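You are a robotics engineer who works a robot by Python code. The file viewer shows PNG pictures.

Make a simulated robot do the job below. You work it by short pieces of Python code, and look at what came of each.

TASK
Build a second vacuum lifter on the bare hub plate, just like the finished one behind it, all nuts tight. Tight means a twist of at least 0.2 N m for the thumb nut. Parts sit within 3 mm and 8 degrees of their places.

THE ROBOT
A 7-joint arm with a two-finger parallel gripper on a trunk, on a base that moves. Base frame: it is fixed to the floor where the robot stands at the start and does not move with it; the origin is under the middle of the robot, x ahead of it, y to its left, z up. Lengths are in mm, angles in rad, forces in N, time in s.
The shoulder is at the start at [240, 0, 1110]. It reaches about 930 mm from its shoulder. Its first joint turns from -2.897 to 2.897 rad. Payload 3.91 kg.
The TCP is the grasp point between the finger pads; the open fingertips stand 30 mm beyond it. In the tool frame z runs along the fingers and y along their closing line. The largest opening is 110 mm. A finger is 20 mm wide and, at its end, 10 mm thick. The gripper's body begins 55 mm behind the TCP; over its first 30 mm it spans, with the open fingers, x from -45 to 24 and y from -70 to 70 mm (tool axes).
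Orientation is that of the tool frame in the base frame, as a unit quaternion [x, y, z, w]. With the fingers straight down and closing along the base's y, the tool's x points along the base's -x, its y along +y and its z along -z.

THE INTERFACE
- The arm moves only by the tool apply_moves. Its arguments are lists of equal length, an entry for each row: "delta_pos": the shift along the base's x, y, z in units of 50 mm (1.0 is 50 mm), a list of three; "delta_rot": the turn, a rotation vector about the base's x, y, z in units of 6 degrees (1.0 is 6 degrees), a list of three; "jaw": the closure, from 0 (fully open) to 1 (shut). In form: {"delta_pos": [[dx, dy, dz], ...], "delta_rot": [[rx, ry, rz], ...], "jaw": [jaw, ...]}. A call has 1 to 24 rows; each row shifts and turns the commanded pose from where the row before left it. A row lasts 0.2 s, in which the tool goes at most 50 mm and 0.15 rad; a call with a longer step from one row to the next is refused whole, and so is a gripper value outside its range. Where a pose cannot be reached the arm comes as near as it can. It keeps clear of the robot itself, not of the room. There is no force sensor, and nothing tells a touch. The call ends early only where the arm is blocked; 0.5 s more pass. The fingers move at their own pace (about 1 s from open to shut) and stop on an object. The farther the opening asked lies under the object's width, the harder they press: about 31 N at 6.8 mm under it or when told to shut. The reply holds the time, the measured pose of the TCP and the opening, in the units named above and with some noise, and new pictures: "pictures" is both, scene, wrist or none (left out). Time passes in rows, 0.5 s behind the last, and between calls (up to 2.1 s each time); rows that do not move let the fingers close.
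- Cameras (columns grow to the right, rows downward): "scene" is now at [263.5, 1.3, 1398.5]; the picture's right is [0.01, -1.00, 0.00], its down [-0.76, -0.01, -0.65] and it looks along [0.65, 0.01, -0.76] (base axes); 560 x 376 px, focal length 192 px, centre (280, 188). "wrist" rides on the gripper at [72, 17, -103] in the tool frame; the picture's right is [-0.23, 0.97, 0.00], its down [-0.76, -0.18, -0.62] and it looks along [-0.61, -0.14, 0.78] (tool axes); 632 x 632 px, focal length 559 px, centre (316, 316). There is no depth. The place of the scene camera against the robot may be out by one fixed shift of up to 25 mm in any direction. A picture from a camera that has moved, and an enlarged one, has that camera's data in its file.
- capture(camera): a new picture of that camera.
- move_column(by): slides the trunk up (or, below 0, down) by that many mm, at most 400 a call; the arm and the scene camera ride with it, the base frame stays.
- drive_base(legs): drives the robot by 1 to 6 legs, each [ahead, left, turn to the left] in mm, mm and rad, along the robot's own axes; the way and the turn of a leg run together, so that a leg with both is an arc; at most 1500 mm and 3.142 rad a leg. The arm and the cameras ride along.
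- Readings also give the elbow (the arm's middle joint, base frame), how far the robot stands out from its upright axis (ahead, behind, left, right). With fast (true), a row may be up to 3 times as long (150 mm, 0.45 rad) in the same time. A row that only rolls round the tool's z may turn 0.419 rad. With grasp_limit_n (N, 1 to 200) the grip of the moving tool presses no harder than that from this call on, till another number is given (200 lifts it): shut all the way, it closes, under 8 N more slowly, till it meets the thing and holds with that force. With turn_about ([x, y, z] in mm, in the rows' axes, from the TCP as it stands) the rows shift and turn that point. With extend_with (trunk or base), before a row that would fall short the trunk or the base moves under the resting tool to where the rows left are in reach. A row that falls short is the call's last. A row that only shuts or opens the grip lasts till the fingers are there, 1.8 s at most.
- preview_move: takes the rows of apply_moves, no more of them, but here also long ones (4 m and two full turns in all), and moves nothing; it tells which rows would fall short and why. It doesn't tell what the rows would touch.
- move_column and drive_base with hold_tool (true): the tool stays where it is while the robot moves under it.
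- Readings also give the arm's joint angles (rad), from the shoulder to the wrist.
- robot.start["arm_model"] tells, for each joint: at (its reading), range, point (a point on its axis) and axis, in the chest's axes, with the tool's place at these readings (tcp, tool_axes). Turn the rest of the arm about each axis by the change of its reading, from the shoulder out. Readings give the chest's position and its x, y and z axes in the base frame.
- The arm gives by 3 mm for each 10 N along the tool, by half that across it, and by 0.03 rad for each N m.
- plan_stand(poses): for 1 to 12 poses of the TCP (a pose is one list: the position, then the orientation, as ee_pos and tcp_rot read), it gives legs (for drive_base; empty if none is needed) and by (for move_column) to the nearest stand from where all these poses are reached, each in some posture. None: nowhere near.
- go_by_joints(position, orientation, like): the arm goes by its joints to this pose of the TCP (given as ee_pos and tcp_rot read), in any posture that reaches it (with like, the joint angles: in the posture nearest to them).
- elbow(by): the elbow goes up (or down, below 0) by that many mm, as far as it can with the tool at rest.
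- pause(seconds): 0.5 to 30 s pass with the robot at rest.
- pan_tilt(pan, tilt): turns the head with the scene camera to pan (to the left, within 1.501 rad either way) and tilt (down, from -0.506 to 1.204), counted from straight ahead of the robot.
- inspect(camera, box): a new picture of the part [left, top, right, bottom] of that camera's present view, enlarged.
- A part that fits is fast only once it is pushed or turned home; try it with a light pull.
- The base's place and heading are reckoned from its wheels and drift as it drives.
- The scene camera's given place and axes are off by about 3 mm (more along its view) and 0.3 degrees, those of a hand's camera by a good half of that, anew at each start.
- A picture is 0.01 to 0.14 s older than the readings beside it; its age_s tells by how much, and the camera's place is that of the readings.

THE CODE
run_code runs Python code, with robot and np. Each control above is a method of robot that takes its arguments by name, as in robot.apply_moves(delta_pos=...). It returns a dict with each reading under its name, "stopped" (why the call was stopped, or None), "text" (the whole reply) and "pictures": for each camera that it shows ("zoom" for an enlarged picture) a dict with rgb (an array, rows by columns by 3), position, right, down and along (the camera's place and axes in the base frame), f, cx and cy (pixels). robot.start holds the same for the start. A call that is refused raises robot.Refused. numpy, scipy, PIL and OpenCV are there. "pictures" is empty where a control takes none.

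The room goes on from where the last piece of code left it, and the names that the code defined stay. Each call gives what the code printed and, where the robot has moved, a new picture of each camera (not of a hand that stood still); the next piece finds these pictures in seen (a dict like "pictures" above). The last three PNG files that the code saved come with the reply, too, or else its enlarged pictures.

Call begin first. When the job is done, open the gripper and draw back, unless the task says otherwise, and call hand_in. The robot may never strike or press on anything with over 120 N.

Request:
begin()

```text
The code runs in /workdir/runs/start0.
clock: 0.0
ee_pos: [456.8, -301.7, 1168.4]
tcp_rot: [0.0, 1.0, 0.0, -0.001]
finger_gap: 109.8
joint angles: [-0.188, 1.997, 1.091, 1.977, 0.977, 1.796, 1.178]
elbow: [562.2, 28.0, 1274.5]
trunk travel left (down, up): [-625.0, 57.0]
robot x, y, heading: [2.2, 2.6, 0.0]
stands out: [637.0, 340.0, 340.0, 372.0]
chest position: [139.3, 0.1, 1110.2]
chest axes: [[1.0, 0.0, 0.0], [0.0, 1.0, 0.0], [0.0, 0.0, 1.0]]
head pan, tilt: [0.014, 0.867]
at 0 s; pictures: scene, wrist
```

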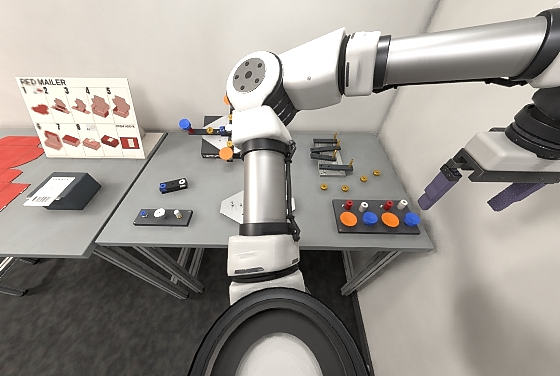

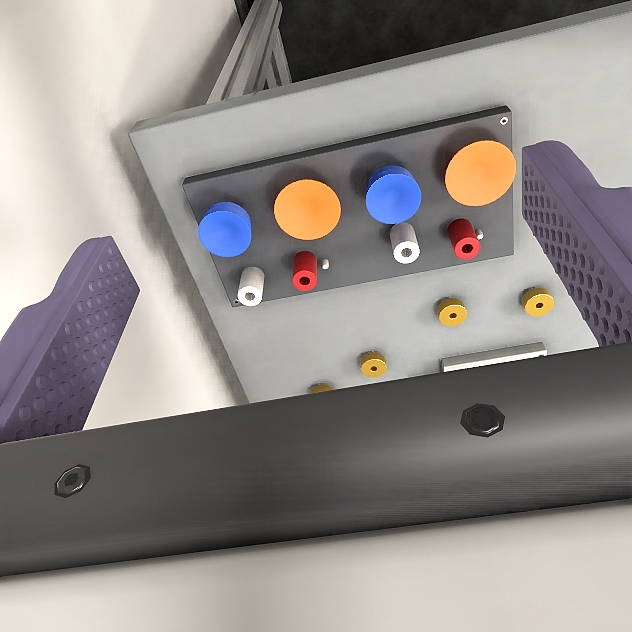

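```python
import json, time
s=robot.start
for k,v in s.items():
    if k!='pictures': print(k, v)
for c,p in s['pictures'].items():
    print(c,{k:(v if k!='rgb' else v.shape) for k,v in p.items()})
r=robot.inspect(camera='scene',box=[150,90,290,240])
r=robot.inspect(camera='scene',box=[290,110,440,260])
print(r['text'])
```

```text
stopped None
text clock: 0.0
ee_pos: [456.8, -301.7, 1168.4]
tcp_rot: [0.0, 1.0, 0.0, -0.001]
finger_gap: 109.8
joint angles: [-0.188, 1.997, 1.091, 1.977, 0.977, 1.796, 1.178]
elbow: [562.2, 28.0, 1274.5]
trunk travel left (down, up): [-625.0, 57.0]
robot x, y, heading: [2.2, 2.6, 0.0]
stands out: [637.0, 340.0, 340.0, 372.0]
chest position: [139.3, 0.1, 1110.2]
chest axes: [[1.0, 0.0, 0.0], [0.0, 1.0, 0.0], [0.0, 0.0, 1.0]]
head pan, tilt: [0.014, 0.867]
clock 0.0
ee_pos [456.8, -301.7, 1168.4]
tcp_rot [0.0, 1.0, 0.0, -0.001]
finger_gap 109.8
joint angles [-0.188, 1.997, 1.091, 1.977, 0.977, 1.796, 1.178]
elbow [562.2, 28.0, 1274.5]
trunk travel left (down, up) [-625.0, 57.0]
robot x, y, heading [2.2, 2.6, 0.0]
stands out [637.0, 340.0, 340.0, 372.0]
chest position [139.3, 0.1, 1110.2]
chest axes [[1.0, 0.0, 0.0], [0.0, 1.0, 0.0], [0.0, 0.0, 1.0]]
head pan, tilt [0.014, 0.867]
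arm_model {'at': [-0.18937, 1.99613, 1.09031, 1.97763, 0.97686, 1.79612, 1.1781], 'range': [[-2.86234, 2.86234], [-1.15192, 2.16421], [-2.56563, 2.56563], [0.03491, 2.56563], [-2.86234, 2.86234], [-2.00713, 2.00713], [-3.00197, 3.00197]], 'point': [[100.0, 0.0, 100.0], [100.0, 0.0, 0.0], [196.6, 18.5, 44.6], [421.4, 29.7, 163.4], [407.1, -81.1, 208.4], [315.8, -301.6, 263.0], [315.8, -301.6, 193.0]], 'axis': [[0.0, 0.0, -1.0], [0.1882, -0.9821, 0.0], [0.8947, 0.1714, 0.4126], [0.4463, -0.3851, -0.8078], [-0.3728, -0.9006, 0.2234], [0.924, -0.3825, 0.0], [0.0, 0.0001, -1.0]], 'slides': [False, False, False, False, False, False, False], 'tcp': [315.8, -301.6, 58.0], 'tool_axes': [[-1.0, -0.0001, 0.0], [-0.0001, 1.0, 0.0001], [0.0, 0.0001, -1.0]]}
scene {'position': array([2.6350e+02, 1.3000e+00, 1.3985e+03]), 'right': array([ 0.0141, -0.9999,  0.    ]), 'down': array([-0.7623, -0.0108, -0.6471]), 'along': array([ 0.6471,  0.0091, -0.7624]), 'f': 191.7, 'cx': 280.0, 'cy': 188.0, 'age_s': 0.025, 'rgb': (376, 560, 3)}
wrist {'position': array([ 383. , -284.6, 1271.4]), 'right': array([2.275e-01, 9.738e-01, 6.000e-04]), 'down': array([ 0.762 , -0.1784,  0.6225]), 'along': array([ 0.6062, -0.1411, -0.7827]), 'f': 559.0, 'cx': 316.0, 'cy': 316.0, 'age_s': 0.051, 'rgb': (632, 632, 3)}
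2.51 times; it has an f, cx and cy of its own
at 0 s; pictures: 002_zoom.png, 003_zoom.png
```

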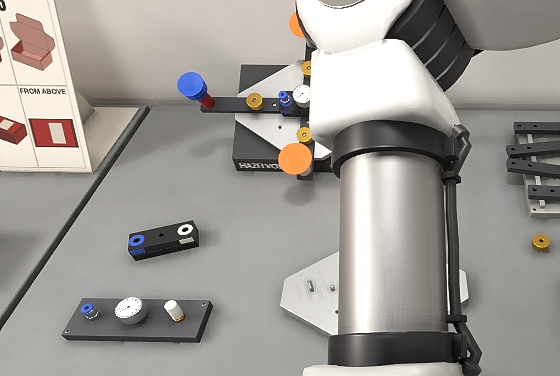

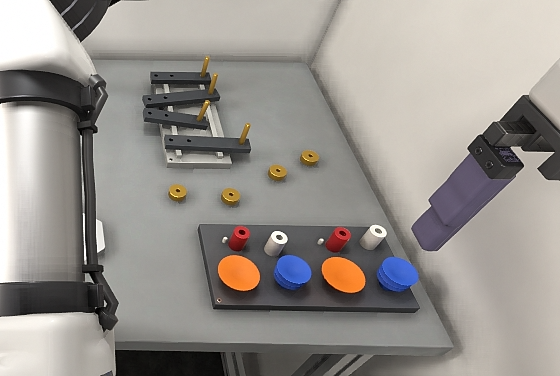

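```python
from scipy.spatial.transform import Rotation as Rot
from PIL import Image, ImageDraw
import cv2, os
np.set_printoptions(precision=2,suppress=True,linewidth=150)
def ray(p,u,v):
    d=np.array(p['along'])+np.array(p['right'])*(u-p['cx'])/p['f']+np.array(p['down'])*(v-p['cy'])/p['f']
    return np.array(p['position'],float),d/np.linalg.norm(d)
def onz(p,u,v,z):
    o,d=ray(p,u,v); return o+d*(z-o[2])/d[2]
def proj(p,X):
    d=np.array(X,float)-np.array(p['position']); z=d@np.array(p['along'])
    return np.stack([p['cx']+p['f']*(d@np.array(p['right']))/z,p['cy']+p['f']*(d@np.array(p['down']))/z],-1)
def tri(*obs):
    A=np.zeros((3,3));b=np.zeros(3)
    for p,u,v in obs:
        o,d=ray(p,u,v);M=np.eye(3)-np.outer(d,d);A+=M;b+=M@o
    X=np.linalg.solve(A,b)
    return X,[round(float(np.linalg.norm(proj(p,X)-[u,v])),2) for p,u,v in obs]
S0=s['pictures']['scene'];W0=s['pictures']['wrist']
for a,b in [((323.5,186.5),(538,301)),((345,188),(452,312)),((364,178.5),(373,364)),((348,218),(480,173)),((390,219),(307,209))]:
    print(tri((S0,*a),(W0,*b)))
print(os.listdir('.'))
print([m for m in dir(robot) if not m.startswith('_')])
```

```text
(array([ 733.74, -154.61,  856.33]), [0.09, 0.41])
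(array([ 727.99, -233.48,  856.41]), [0.2, 0.86])
(array([ 777.44, -317.06,  856.4 ]), [0.19, 0.79])
(array([ 580.84, -205.98,  882.95]), [0.19, 0.78])
(array([ 581.82, -337.9 ,  879.23]), [0.07, 0.23])
['now.json', '.link', '.new', '.mark', '.shown', 'printed.txt', 'pics']
['Refused', 'start']
at 0 s; pictures: none, as the robot has not moved
```

```python
for n,(u,v,z) in dict(fl=(96,244,845),fr=(435,250,845),br=(376,133,845),bl=(167,133,845),samp=(225,138,900),hub=(255,207,850),blk=(174,186,860),tray=(164,216,860),rack=(330,155,860)).items():
    print(n,onz(S0,u,v,z))
ST={'r':s}
def upd(r):
    if 'ee_pos' in r: ST['r']=r
    return r
def cur():
    r=ST['r']; return np.array(r['ee_pos'],float),Rot.from_quat(r['tcp_rot'])
RD=Rot.from_quat([0,1,0,0])
def Rdown(yaw=0,tilt=0,roll=0):
    # yaw about base z (deg); tilt about the yawed y axis (+: fingers point toward robot side/back, -: fingers point ahead)
    return Rot.from_euler('z',yaw,degrees=True)*Rot.from_euler('y',tilt,degrees=True)*Rot.from_euler('x',roll,degrees=True)*RD
def rows(p0,R0,p1,R1,step=45,rstep=0.14):
    dp=np.array(p1,float)-p0; rv=(R1*R0.inv()).as_rotvec()
    n=int(max(1,np.ceil(np.linalg.norm(dp)/step),np.ceil(np.linalg.norm(rv)/rstep)))
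    return [list(dp/n/50)]*n,[list(rv/n/np.radians(6))]*n
p0,R0=cur()
a,b=rows(p0,R0,[650,0,1150],Rdown())
r=robot.preview_move(delta_pos=a,delta_rot=b,jaw=[0]*len(a)); print(r['text'])
```

```text
fl [502.53 563.09 845.  ]
fr [ 498.16 -456.04  845.  ]
br [1101.19 -467.55  845.  ]
bl [1086.44  578.66  845.  ]
samp [970.48 252.22 900.  ]
hub [641.57  93.16 850.  ]
blk [724.76 401.87 860.  ]
tray [594.82 386.25 860.  ]
rack [ 910.36 -205.36  860.  ]
every row is in reach
at 0 s; pictures: scene, wrist
```

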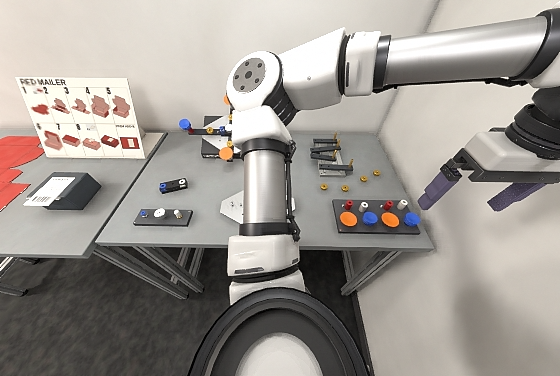

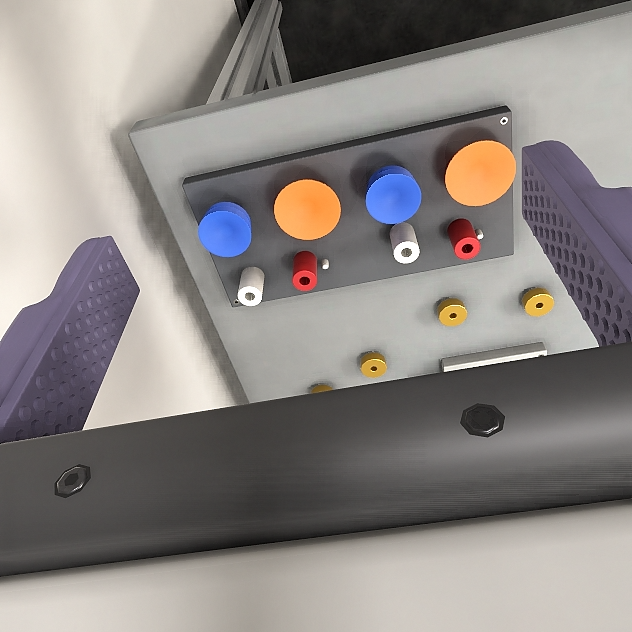

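```python
ST['jaw']=0.0
ST['cmd']=None
def act(a,b,j=None,pics='none',**kw):
    n=len(a)
    if j is None: j=[ST['jaw']]*n
    out=None
    for i in range(0,n,24):
        last=i+24>=n
        out=robot.apply_moves(delta_pos=[list(map(float,x)) for x in a[i:i+24]],delta_rot=[list(map(float,x)) for x in b[i:i+24]],jaw=[float(x) for x in j[i:i+24]],pictures=pics if last else 'none',**kw)
        upd(out); ST['jaw']=j[min(n,i+24)-1]
        if out['stopped']:
            print('STOPPED',out['stopped']); break
    return out
def rep(tag=''):
    r=ST['r'];p,R=cur()
    e=(R*RD.inv()).as_euler('ZYX',degrees=True)
    print(tag,'t',r.get('clock'),'p',p,'ypr',e,'gap',r['finger_gap'],'q',np.array(r['joint angles']),'elb',r['elbow'])
def goto(p,R=None,step=45,rstep=0.14,pics='none',**kw):
    p0,R0=cur()
    if R is None: R=R0
    a,b=rows(p0,R0,p,R,step,rstep)
    return act(a,b,pics=pics,**kw)
r=goto([650,0,1150],Rdown()); print(r['text']); rep()
```

```text
clock: 2.2
ee_pos: [648.0, 0.3, 1150.8]
tcp_rot: [0.0, 1.0, 0.0, -0.002]
finger_gap: 109.8
joint angles: [-1.026, 1.885, 1.121, 1.897, 1.108, 1.869, 2.128]
elbow: [443.9, 270.5, 1235.9]
joints allow a turn about the tool's z of: [0.873, -5.236]
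trunk travel left (down, up): [-625.0, 57.0]
robot x, y, heading: [2.2, 2.6, 0.0]
stands out: [698.0, 340.0, 340.0, 340.0]
chest position: [139.5, 0.1, 1108.4]
chest axes: [[1.0, -0.0001, 0.0003], [0.0001, 1.0, 0.0002], [-0.0003, -0.0002, 1.0]]
head pan, tilt: [0.014, 0.867]
 t 2.2 p [ 648.     0.3 1150.8] ypr [0.   0.23 0.  ] gap 109.8 q [-1.03  1.89  1.12  1.9   1.11  1.87  2.13] elb [443.9, 270.5, 1235.9]
at 2 s; pictures: scene, wrist
```

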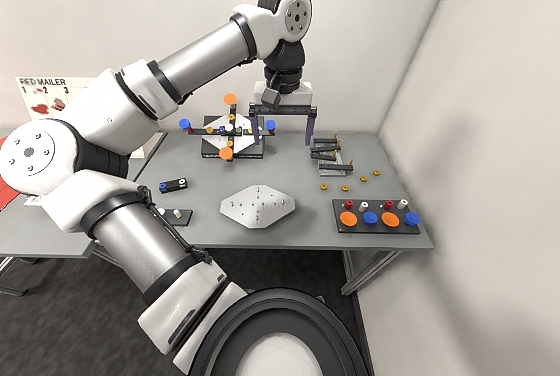

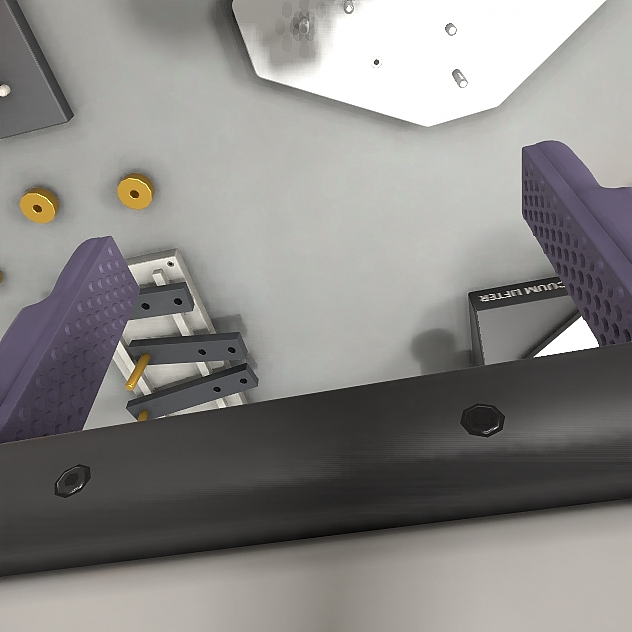

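```python
P={}
def save(p,name):
    Image.fromarray(p['rgb']).save(name+'.png')
def cap(name=None,cam='wrist'):
    r=upd(robot.capture(camera=cam)); p=r['pictures'][cam]
    if name: P[name]=p
    return p
def zoom(box,name=None,cam='wrist'):
    r=upd(robot.inspect(camera=cam,box=[int(x) for x in box])); p=r['pictures']['zoom']
    if name: P[name]=p
    return p
P['w1']=seen['wrist'];P['s1']=seen['scene']
zoom([172,85,292,165],'s_samp',cam='scene')
zoom([210,175,306,239],'s_hub',cam='scene')
r=goto([800,190,1180],Rdown()); rep()
```

```text
t 3.9 p [ 799.2  189.7 1179.1] ypr [-0.11  0.11 -0.  ] gap 109.8 q [-0.92  1.93  1.32  1.09  1.35  1.95  2.88] elb [470.0, 244.3, 1243.4]
at 4 s; pictures: scene, wrist, 008_zoom.png, 009_zoom.png
```

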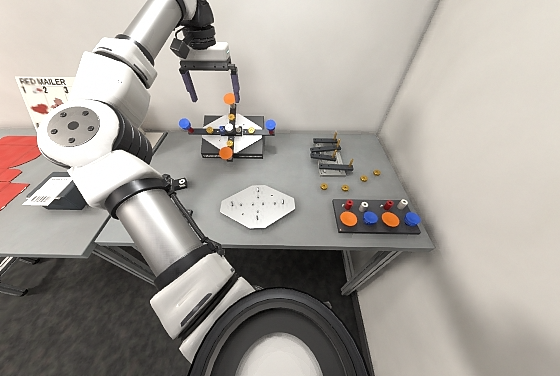

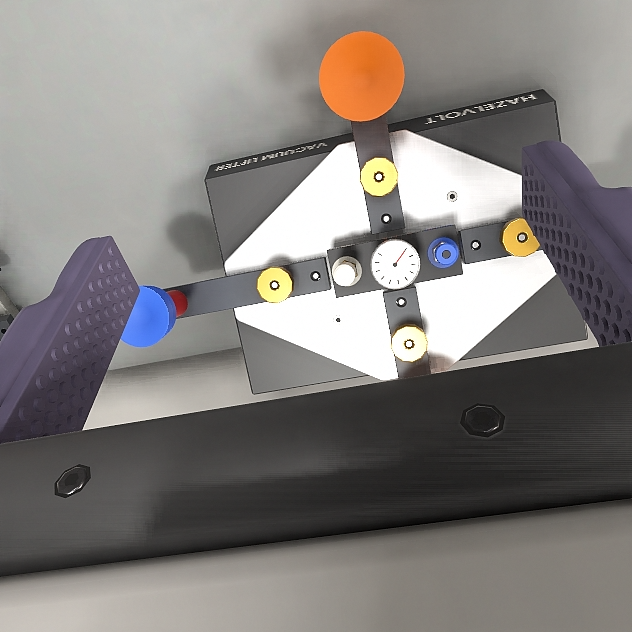

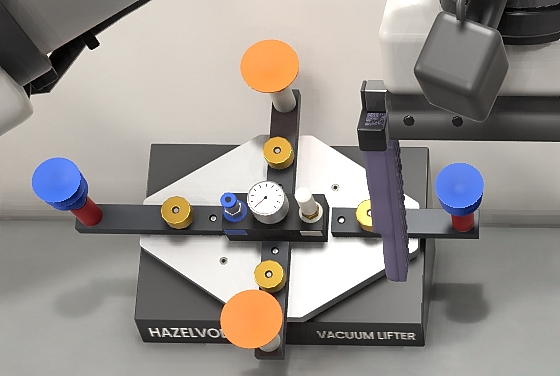

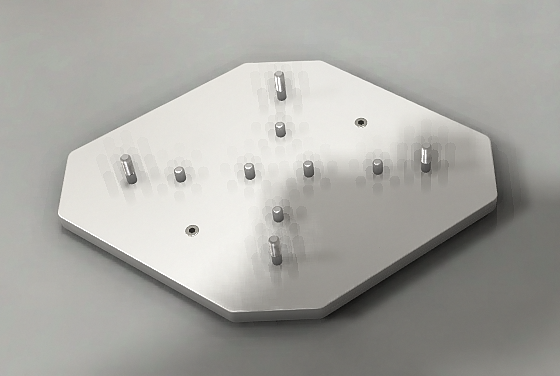

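```python
cap('w2')
zoom([300,190,490,380],'z2a')
zoom([100,220,340,370],'z2b')
zoom([290,20,470,250],'z2c')
```

```text
at 4 s; pictures: 013_zoom.png, 014_zoom.png, 015_zoom.png
```

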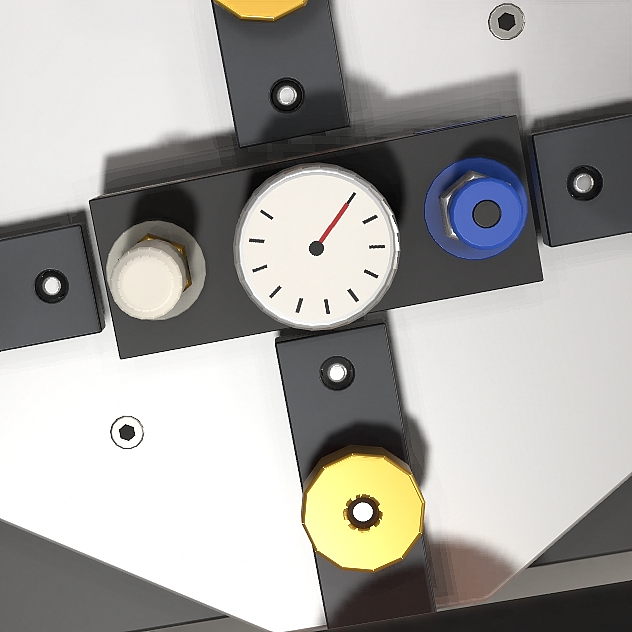

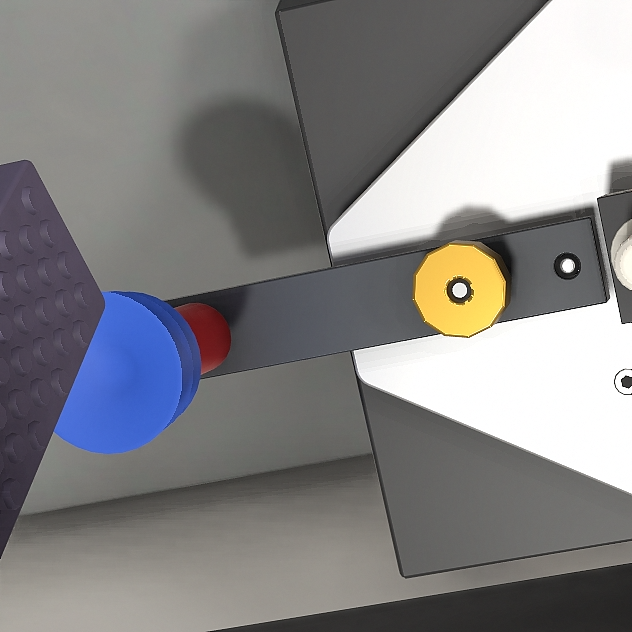

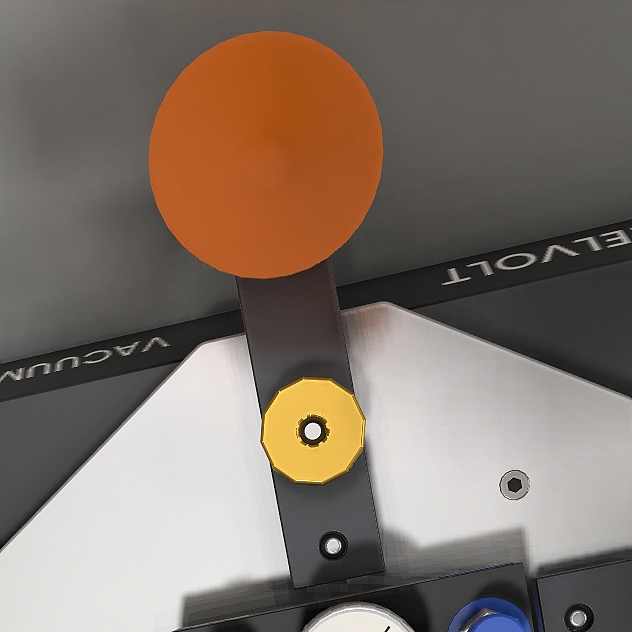

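```python
r=goto([700,150,1060],Rdown(0,-25)); rep()
cap('w3')
```

```text
t 5.1 p [ 699.7  150.2 1059.8] ypr [  0.22 -25.54   0.07] gap 109.8 q [-1.43  1.67  1.25  2.09  1.61  1.46  2.45] elb [324.3, 349.6, 1152.8]
at 5 s; pictures: scene, wrist
```

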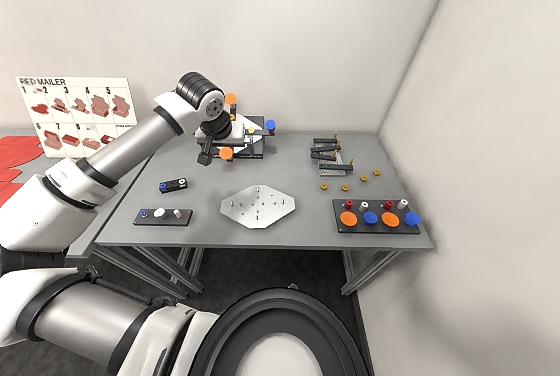

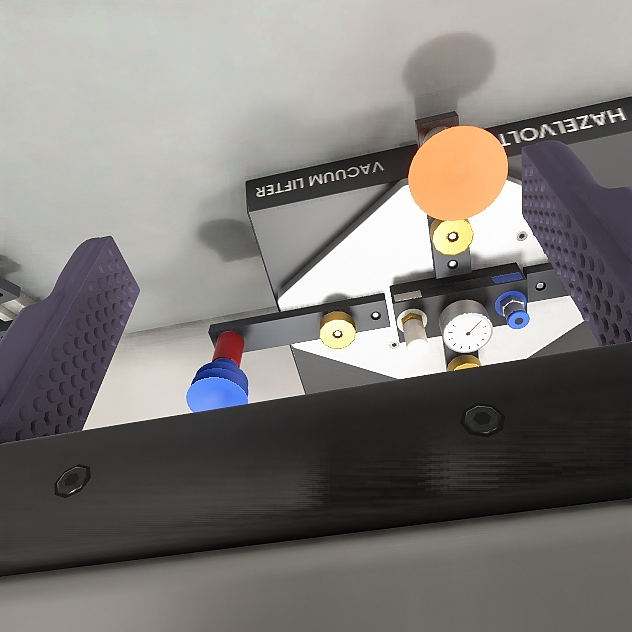

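```python
zoom([380,230,560,410],'z3a')
zoom([160,290,300,430],'z3b')
zoom([380,90,540,250],'z3c')
```

```text
at 5 s; pictures: 019_zoom.png, 020_zoom.png, 021_zoom.png
```

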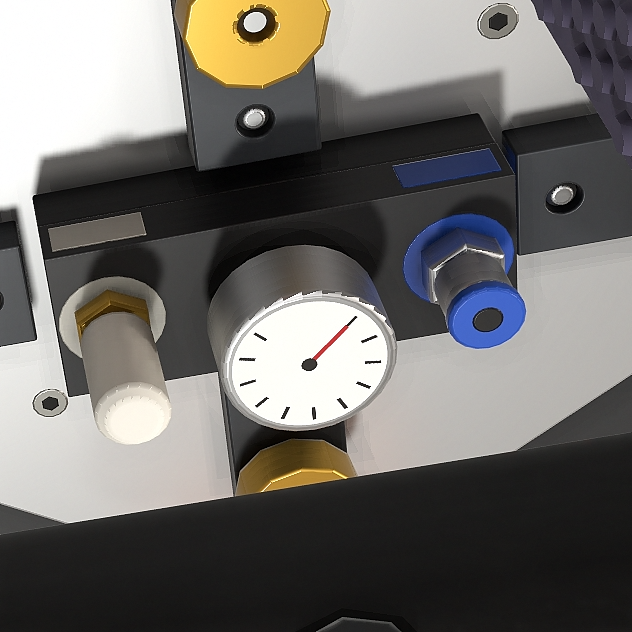

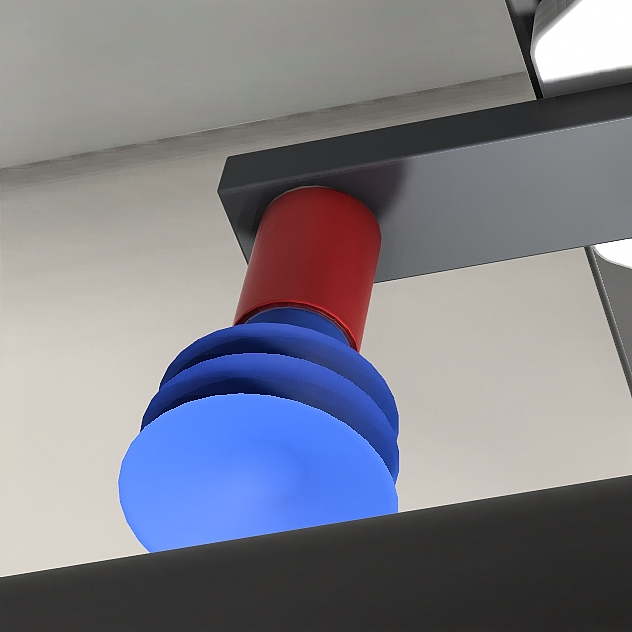

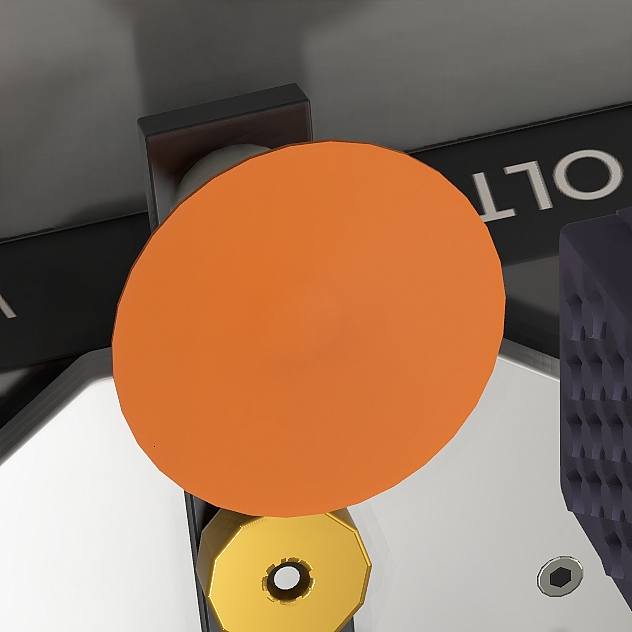

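```python
r=goto([560,380,1020],Rdown(0,0)); rep()
cap('w4')
```

```text
t 7.2 p [ 577.4  351.  1024.6] ypr [ 0.01 -2.64 -0.23] gap 109.8 q [-1.68  1.53  1.18  1.81  1.52  1.92  3.01] elb [233.5, 361.9, 1089.9]
at 7 s; pictures: scene, wrist
```

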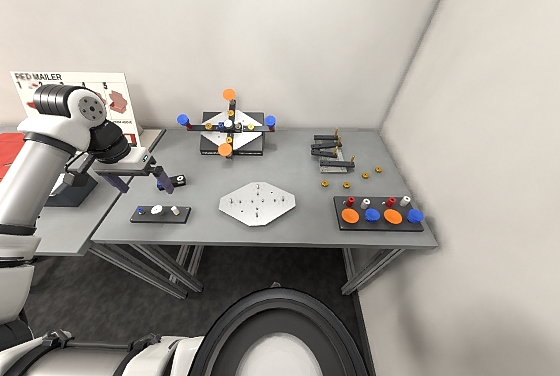

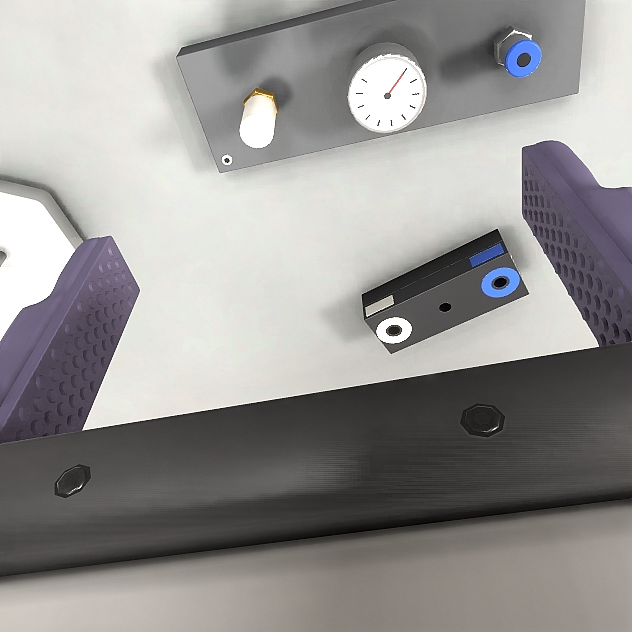

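```python
print(r['text'])
zoom([350,200,540,390],'z4a')
zoom([215,30,435,170],'z4b')
zoom([470,0,580,110],'z4c')
```

```text
clock: 7.2
ee_pos: [577.4, 351.0, 1024.6]
tcp_rot: [0.0, 1.0, -0.002, 0.023]
finger_gap: 109.8
joint angles: [-1.679, 1.531, 1.178, 1.808, 1.518, 1.915, 3.011]
elbow: [233.5, 361.9, 1089.9]
out of reach, approached as far as the arm can: row 7 (row 7: joint 7 at its end (1 is at the shoulder); short by 32.0 mm and 0.052 rad)
joints allow a turn about the tool's z of: [0.0, -5.934]
trunk travel left (down, up): [-625.0, 57.0]
robot x, y, heading: [2.2, 2.6, 0.0]
stands out: [619.0, 340.0, 428.0, 340.0]
chest position: [139.7, -0.2, 1091.5]
chest axes: [[1.0, 0.0, 0.0], [0.0, 1.0, 0.0001], [0.0, -0.0001, 1.0]]
head pan, tilt: [0.014, 0.867]
at 7 s; pictures: 025_zoom.png, 026_zoom.png, 027_zoom.png
```

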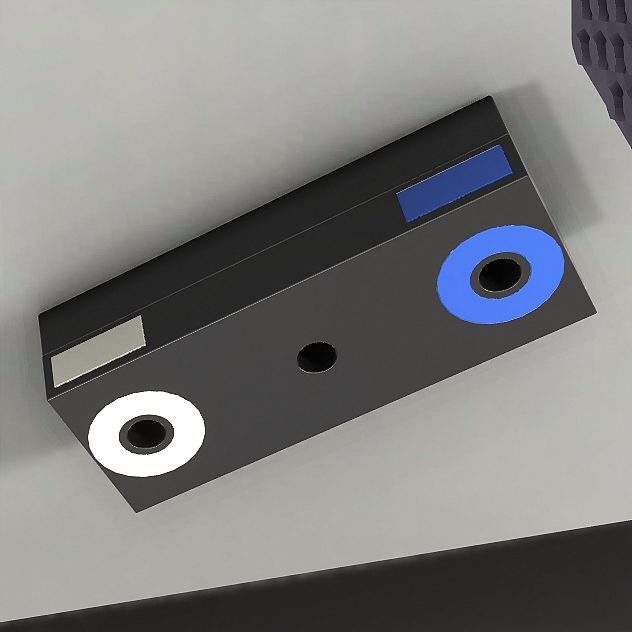

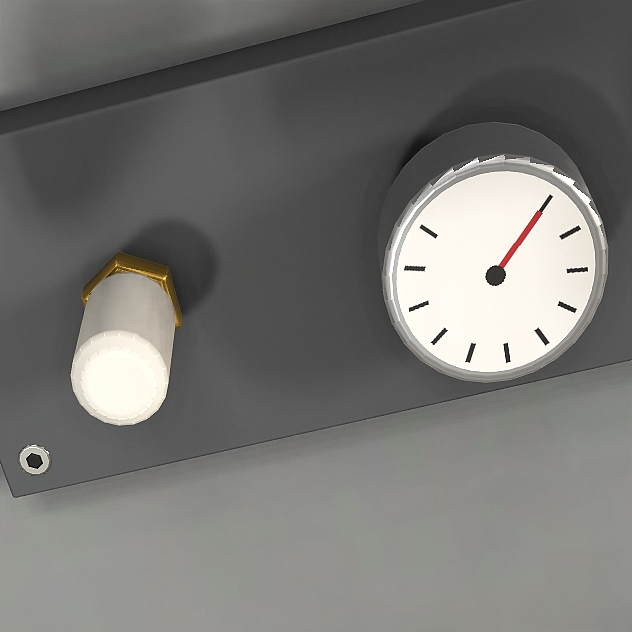

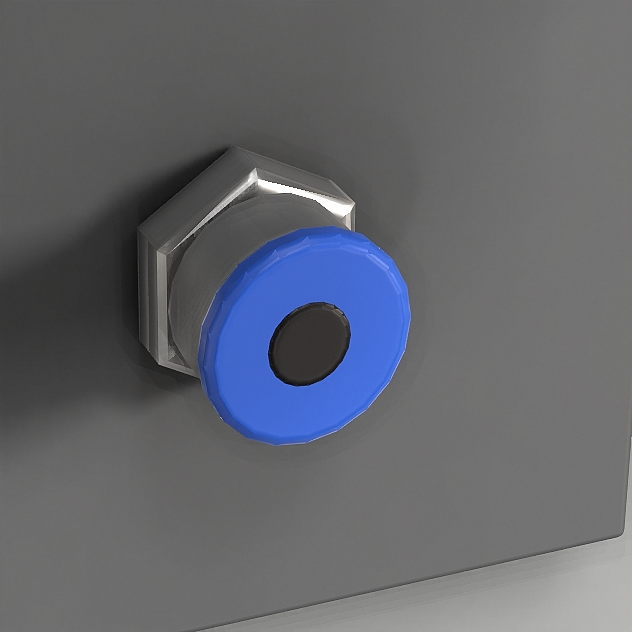

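```python
_act=act
def act(a,b,j=None,pics='none',**kw):
    out=_act(a,b,j,pics,**kw)
    for l in out['text'].split('\n'):
        if 'out of reach' in l or 'block' in l or 'short' in l: print('!!',l)
    return out
r=goto([620,90,1000],Rdown(0,0)); rep()
for i in range(4):
    act([[0,0,0]],[[0,0,0]]); rep('zero')
for i in range(5):
    p=cap(); print(ST['r']['ee_pos'],ST['r']['tcp_rot'],p['position'],np.round(p['along'],4).tolist(),p['age_s'])
print(ST['r'].keys())
print(ST['r']['text'])
```

```text
t 9.0 p [619.3  91.6 999.8] ypr [ 0.11 -0.57  0.11] gap 109.8 q [-1.34  1.74  1.36  2.16  1.32  1.64  2.29] elb [352.1, 337.2, 1168.8]
zero t 9.4 p [618.5  90.8 999.5] ypr [ 0.11 -0.57  0.11] gap 109.8 q [-1.34  1.74  1.36  2.16  1.32  1.64  2.29] elb [352.1, 337.2, 1168.8]
zero t 9.7 p [618.5  90.9 999.5] ypr [ 0.11 -0.57  0.11] gap 109.8 q [-1.34  1.74  1.36  2.16  1.32  1.64  2.29] elb [352.1, 337.2, 1168.8]
zero t 10.0 p [618.5  90.9 999.5] ypr [ 0.11 -0.57  0.11] gap 109.8 q [-1.34  1.74  1.36  2.16  1.32  1.64  2.29] elb [352.1, 337.2, 1168.8]
zero t 10.3 p [618.5  90.9 999.5] ypr [ 0.11 -0.57  0.11] gap 109.8 q [-1.34  1.74  1.36  2.16  1.32  1.64  2.29] elb [352.1, 337.2, 1168.8]
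[618.5, 90.9, 999.5] [-0.001, 1.0, 0.001, 0.005] [ 543.9  108.7 1103.3] [0.6136, -0.1392, -0.7773] 0.037
[618.5, 90.9, 999.5] [-0.001, 1.0, 0.001, 0.005] [ 543.9  108.7 1103.3] [0.6136, -0.1392, -0.7773] 0.037
[618.5, 90.9, 999.5] [-0.001, 1.0, 0.001, 0.005] [ 543.9  108.7 1103.3] [0.6136, -0.1392, -0.7773] 0.037
[618.5, 90.9, 999.5] [-0.001, 1.0, 0.001, 0.005] [ 543.9  108.7 1103.3] [0.6136, -0.1392, -0.7773] 0.037
[618.5, 90.9, 999.5] [-0.001, 1.0, 0.001, 0.005] [ 543.9  108.7 1103.3] [0.6136, -0.1392, -0.7773] 0.037
dict_keys(['stopped', 'text', 'clock', 'ee_pos', 'tcp_rot', 'finger_gap', 'joint angles', 'elbow', "joints allow a turn about the tool's z of", 'trunk travel left (down, up)', 'robot x, y, heading', 'stands out', 'chest position', 'chest axes', 'head pan, tilt', 'pictures'])
clock: 10.3
ee_pos: [618.5, 90.9, 999.5]
tcp_rot: [-0.001, 1.0, 0.001, 0.005]
finger_gap: 109.8
joint angles: [-1.34, 1.738, 1.361, 2.162, 1.323, 1.644, 2.29]
elbow: [352.1, 337.2, 1168.8]
joints allow a turn about the tool's z of: [0.698, -2.094]
trunk travel left (down, up): [-615.0, 68.0]
robot x, y, heading: [2.2, 2.6, 0.0]
stands out: [669.0, 340.0, 407.0, 340.0]
chest position: [139.7, 0.5, 1100.8]
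chest axes: [[1.0, 0.0, 0.0], [0.0, 1.0, 0.0], [0.0, 0.0, 1.0]]
head pan, tilt: [0.014, 0.867]
at 10 s; pictures: scene, wrist
```

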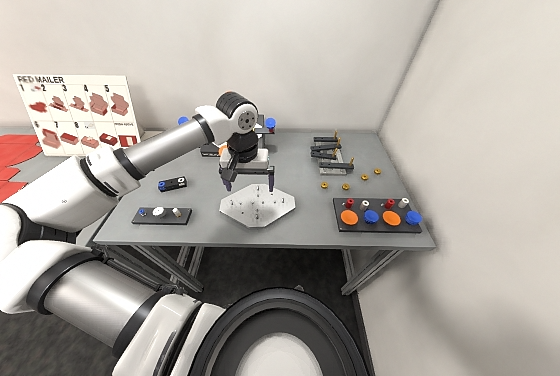

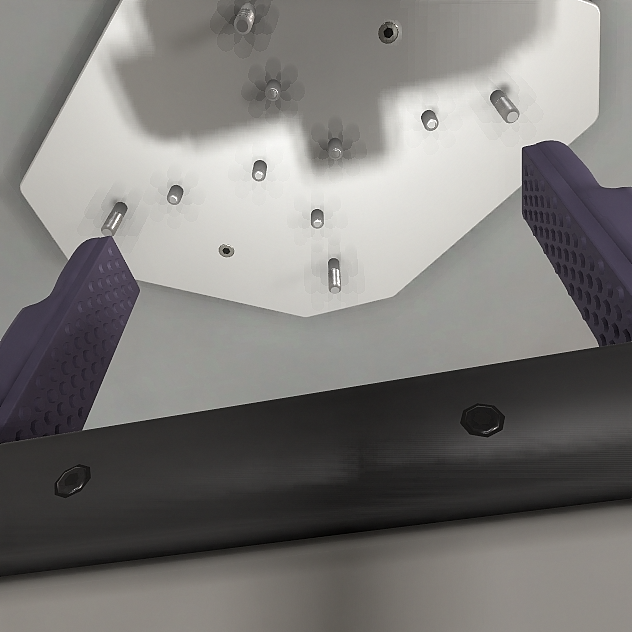

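```python
AM=s['arm_model']
def fk(q):
    T=np.eye(4);pts=[]
    for i in range(7):
        ax=np.array(AM['axis'][i]);ax=ax/np.linalg.norm(ax);pt=np.array(AM['point'][i])
        pts.append(T[:3,:3]@pt+T[:3,3])
        Rm=Rot.from_rotvec(ax*(q[i]-AM['at'][i])).as_matrix()
        M=np.eye(4);M[:3,:3]=Rm;M[:3,3]=pt-Rm@pt;T=T@M
    return T[:3,:3]@np.array(AM['tcp'])+T[:3,3],Rot.from_matrix(T[:3,:3]@np.array(AM['tool_axes']).T),np.array(pts)
r=ST['r'];pp,RR,pts=fk(r['joint angles']);print(pp+r['chest position'],RR.as_quat().round(4).tolist(),pts+r['chest position'])
def prev(p,R,rv=None):
    p0,R0=cur();a,b=rows(p0,R0,p,R)
    return robot.preview_move(delta_pos=a,delta_rot=b,jaw=[0]*len(a))['text']
print(robot.preview_move(delta_pos=[[0,0,0]]*15,delta_rot=[[0,0,3.3]]*15,jaw=[0]*15)['text'])
cap('h0')
zoom([80,170,200,260],'z5a')
zoom([290,190,390,310],'z5b')
```

```text
[618.2   90.83 999.82] [-0.0012, 1.0, 0.001, 0.0046] [[ 239.7     0.5  1200.8 ]
 [ 239.7     0.5  1100.8 ]
 [ 264.07  104.16 1118.81]
 [ 354.26  337.02 1167.95]
 [ 455.19  273.79 1185.86]
 [ 616.31   90.43 1204.81]
 [ 616.96   90.57 1134.81]]
every row is in reach
at 10 s; pictures: scene, wrist, 041_zoom.png, 042_zoom.png
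```

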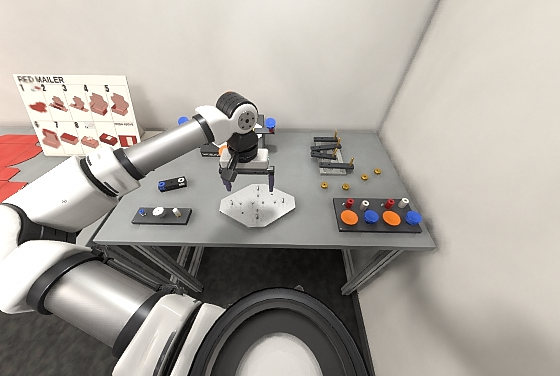

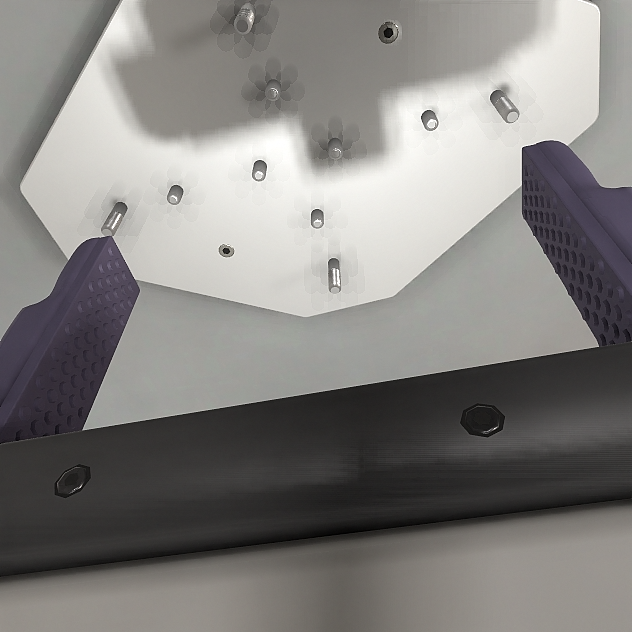

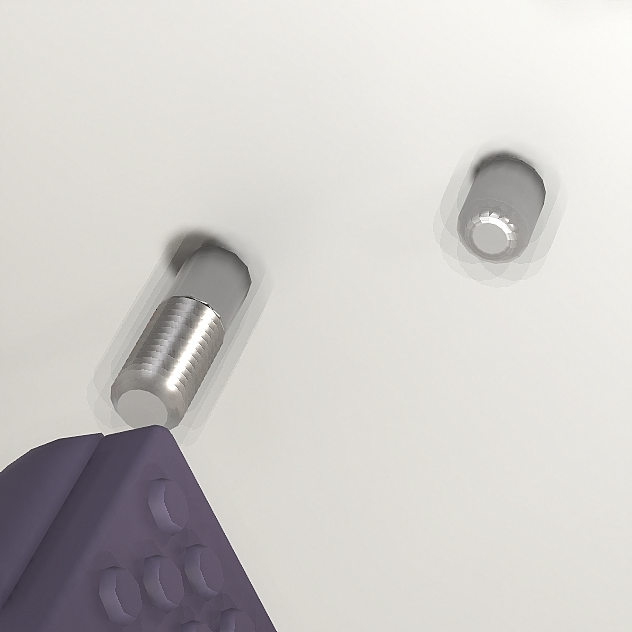

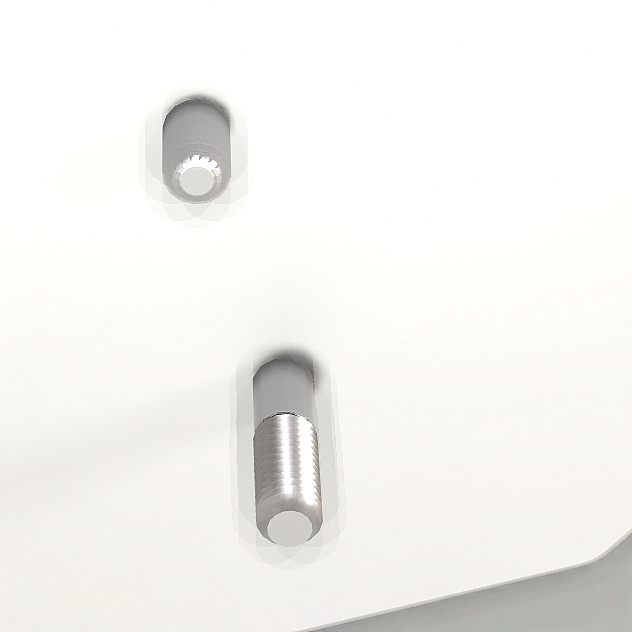

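```python
print('front cup',tri((P['w2'],361,76),(P['w3'],458,173)))
print('gauge',tri((P['w2'],395,264),(P['w3'],468,334)))
print('screw',tri((P['w1'],376.5,62),(P['h0'],227,250.5)))
SC=[onz(P['h0'],388,32,855),onz(P['h0'],227,250.5,855)];print(SC)
def camtool(p,r=None):
    # camera pose in tool frame (nominal)
    pass
def zoomat(X,half=53,name=None,base=None):
    if base is None: base=cap()
    u,v=proj(base,X)
    l=int(round(np.clip(u-half,0,632-2*half)));t=int(round(np.clip(v-half,0,632-2*half)))
    z=zoom([l,t,l+2*half,t+2*half],name)
    z['ee']=np.array(ST['r']['ee_pos']);z['q']=np.array(ST['r']['tcp_rot']);z['chest']=ST['r']['chest position'];z['j']=ST['r']['joint angles']
    return z
z=zoomat(SC[0]);print({k:v for k,v in z.items() if k!='rgb'})
z2=zoomat(SC[1])
```

```text
front cup (array([823.84, 210.98, 940.32]), [1.59, 1.81])
gauge (array([928.08, 210.64, 985.05]), [1.97, 1.92])
screw (array([678.5 ,  32.9 , 868.33]), [0.73, 0.91])
[array([602.3 , 125.85, 855.  ]), array([686.56,  28.87, 855.  ])]
{'position': array([ 543.9,  108.7, 1103.3]), 'right': array([0.22, 0.97, 0.  ]), 'down': array([ 0.76, -0.18,  0.63]), 'along': array([ 0.61, -0.14, -0.78]), 'f': 3332.7, 'cx': -113.3, 'cy': 1884.1, 'age_s': 0.037, 'ee': array([618.5,  90.9, 999.5]), 'q': array([-0.  ,  1.  ,  0.  ,  0.01]), 'chest': [139.7, 0.5, 1100.8], 'j': [-1.34, 1.738, 1.361, 2.162, 1.323, 1.644, 2.29]}
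at 10 s; pictures: 045_zoom.png, 047_zoom.png
```

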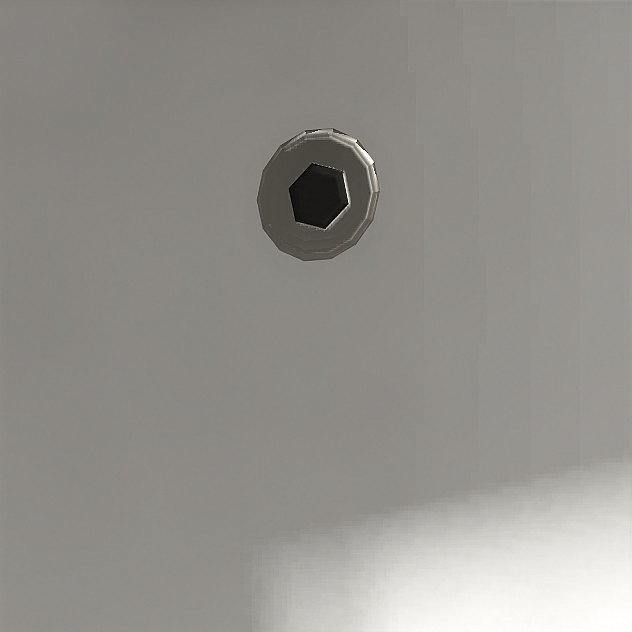

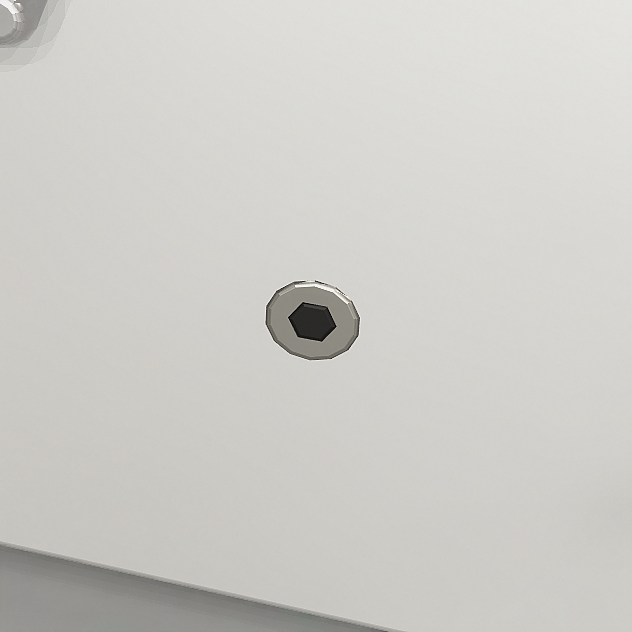

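```python
from scipy import ndimage as ndi
from scipy.optimize import least_squares
def darkblob(z,guess,thr=None,amin=150,amax=20000):
    g=z['rgb'].astype(float).mean(2)
    g=ndi.gaussian_filter(g,1.0)
    if thr is None: thr=55
    m=ndi.binary_opening(g<thr,iterations=3)
    lab,n=ndi.label(m);best=None
    for i in range(1,n+1):
        ys,xs=np.nonzero(lab==i)
        if not amin<len(xs)<amax: continue
        c=np.array([xs.mean()+0.5,ys.mean()+0.5]);d=np.linalg.norm(c-guess)
        if best is None or d<best[0]: best=(d,c,len(xs))
    return best
SC=[np.array([598.5,125,866.]),np.array([679,33,866.])]
CAL=[]
def settle(n=2): return act([[0,0,0]]*n,[[0,0,0]]*n)
def yaw_now():
    return ST['yaw']
ST['yaw']=0
def goyaw(p,yaw,tilt=0,roll=0,**kw):
    # go with an explicit, unwrapped yaw
    y0=ST['yaw'];p0,R0=cur()
    n=int(max(1,np.ceil(abs(yaw-y0)/150)))
    for i in range(1,n+1):
        out=goto(p0+(np.array(p)-p0)*i/n,Rdown(y0+(yaw-y0)*i/n,tilt,roll),**kw)
    ST['yaw']=yaw
    return out
def calview(p,yaw,tilt=0,roll=0):
    goyaw(p,yaw,tilt,roll);settle(3);rep()
    b=cap()
    for k in range(2):
        u,v=proj(b,SC[k])
        if not(10<u<622 and 10<v<370): continue
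        z=zoomat(SC[k],base=b);bl=darkblob(z,proj(z,SC[k]))
        print(k,round(u),round(v),bl)
        if bl and bl[0]<120: CAL.append((k,z,bl[1]))
    return b
C0=np.array([638,80,0])
HV=[]
for yaw in [0,50,100,150,200,250,290]:
    f=Rot.from_euler('z',yaw,degrees=True).apply([45,-10,0])
    HV.append(calview(C0-f+[0,0,990],yaw))
```

```text
t 11.7 p [592.7  90.8 990.2] ypr [0.23 0.34 0.12] gap 109.8 q [-1.39  1.72  1.38  2.24  1.34  1.63  2.26] elb [339.2, 340.6, 1167.8]
0 401 105 (np.float64(44.47415325511624), array([318.8 , 358.37]), 2272)
1 242 303 (np.float64(26.56809298743756), array([313.16, 343.33]), 954)
 t 14.2 p [602.5  52.1 989.9] ypr [49.69  0.2  -0.16] gap 109.8 q [-1.3   1.81  1.43  2.24  1.29  1.52  1.32] elb [365.7, 323.2, 1202.0]
0 450 201 (np.float64(49.90422012105945), array([323.52, 363.52]), 1208)
1 181 219 (np.float64(43.475032057157605), array([324.25, 359.61]), 1290)
 t 16.7 p [635.6  35.  989.3] ypr [99.98  0.13  0.34] gap 109.8 q [-1.19  1.87  1.49  2.14  1.26  1.48  0.45] elb [399.8, 304.4, 1217.0]
0 399 289 (np.float64(44.9130916527767), array([320.71, 360.1 ]), 1033)
1 207 112 (np.float64(63.599353722751374), array([338.9 , 378.54]), 2281)
 t 19.3 p [673.7  47.7 990.6] ypr [150.2   -0.06  -0.22] gap 109.8 q [-1.15  1.91  1.54  2.02  1.26  1.46 -0.33] elb [408.0, 295.9, 1225.6]
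0 305 310 (np.float64(64.12368792821495), array([322.73, 380.68]), 883)
1 334 62 (np.float64(103.32992665371792), array([332.73, 418.51]), 2713)
 t 21.8 p [681.4  86.5 990.4] ypr [-160.19   -0.07   -0.25] gap 109.8 q [-1.2   1.91  1.57  1.96  1.25  1.45 -1.09] elb [392.8, 300.1, 1227.7]
0 222 270 (np.float64(56.92487264675903), array([288.82, 367.06]), 1144)
1 450 130 (np.float64(91.15068064820908), array([272.13, 398.19]), 2066)
 t 24.4 p [664.2 118.7 989.8] ypr [-109.95   -0.07    0.09] gap 109.8 q [-1.3   1.87  1.53  2.    1.28  1.48 -1.91] elb [366.4, 321.9, 1219.7]
0 183 176 (np.float64(77.68138217373175), array([291.32, 387.06]), 1750)
1 442 242 (np.float64(80.57690777843628), array([285.39, 387.09]), 1215)
 t 26.5 p [631.3 124.8 989.7] ypr [-70.05  -0.06   0.32] gap 109.8 q [-1.4   1.9   1.52  2.1   1.27  1.45 -2.61] elb [332.2, 328.7, 1226.8]
0 232 105 (np.float64(43.77311999427252), array([285.37, 342.16]), 2345)
1 386 305 (np.float64(42.525482742024714), array([281.49, 341.02]), 945)
at 27 s; pictures: scene, wrist, 077_zoom.png, 081_zoom.png, 082_zoom.png
```

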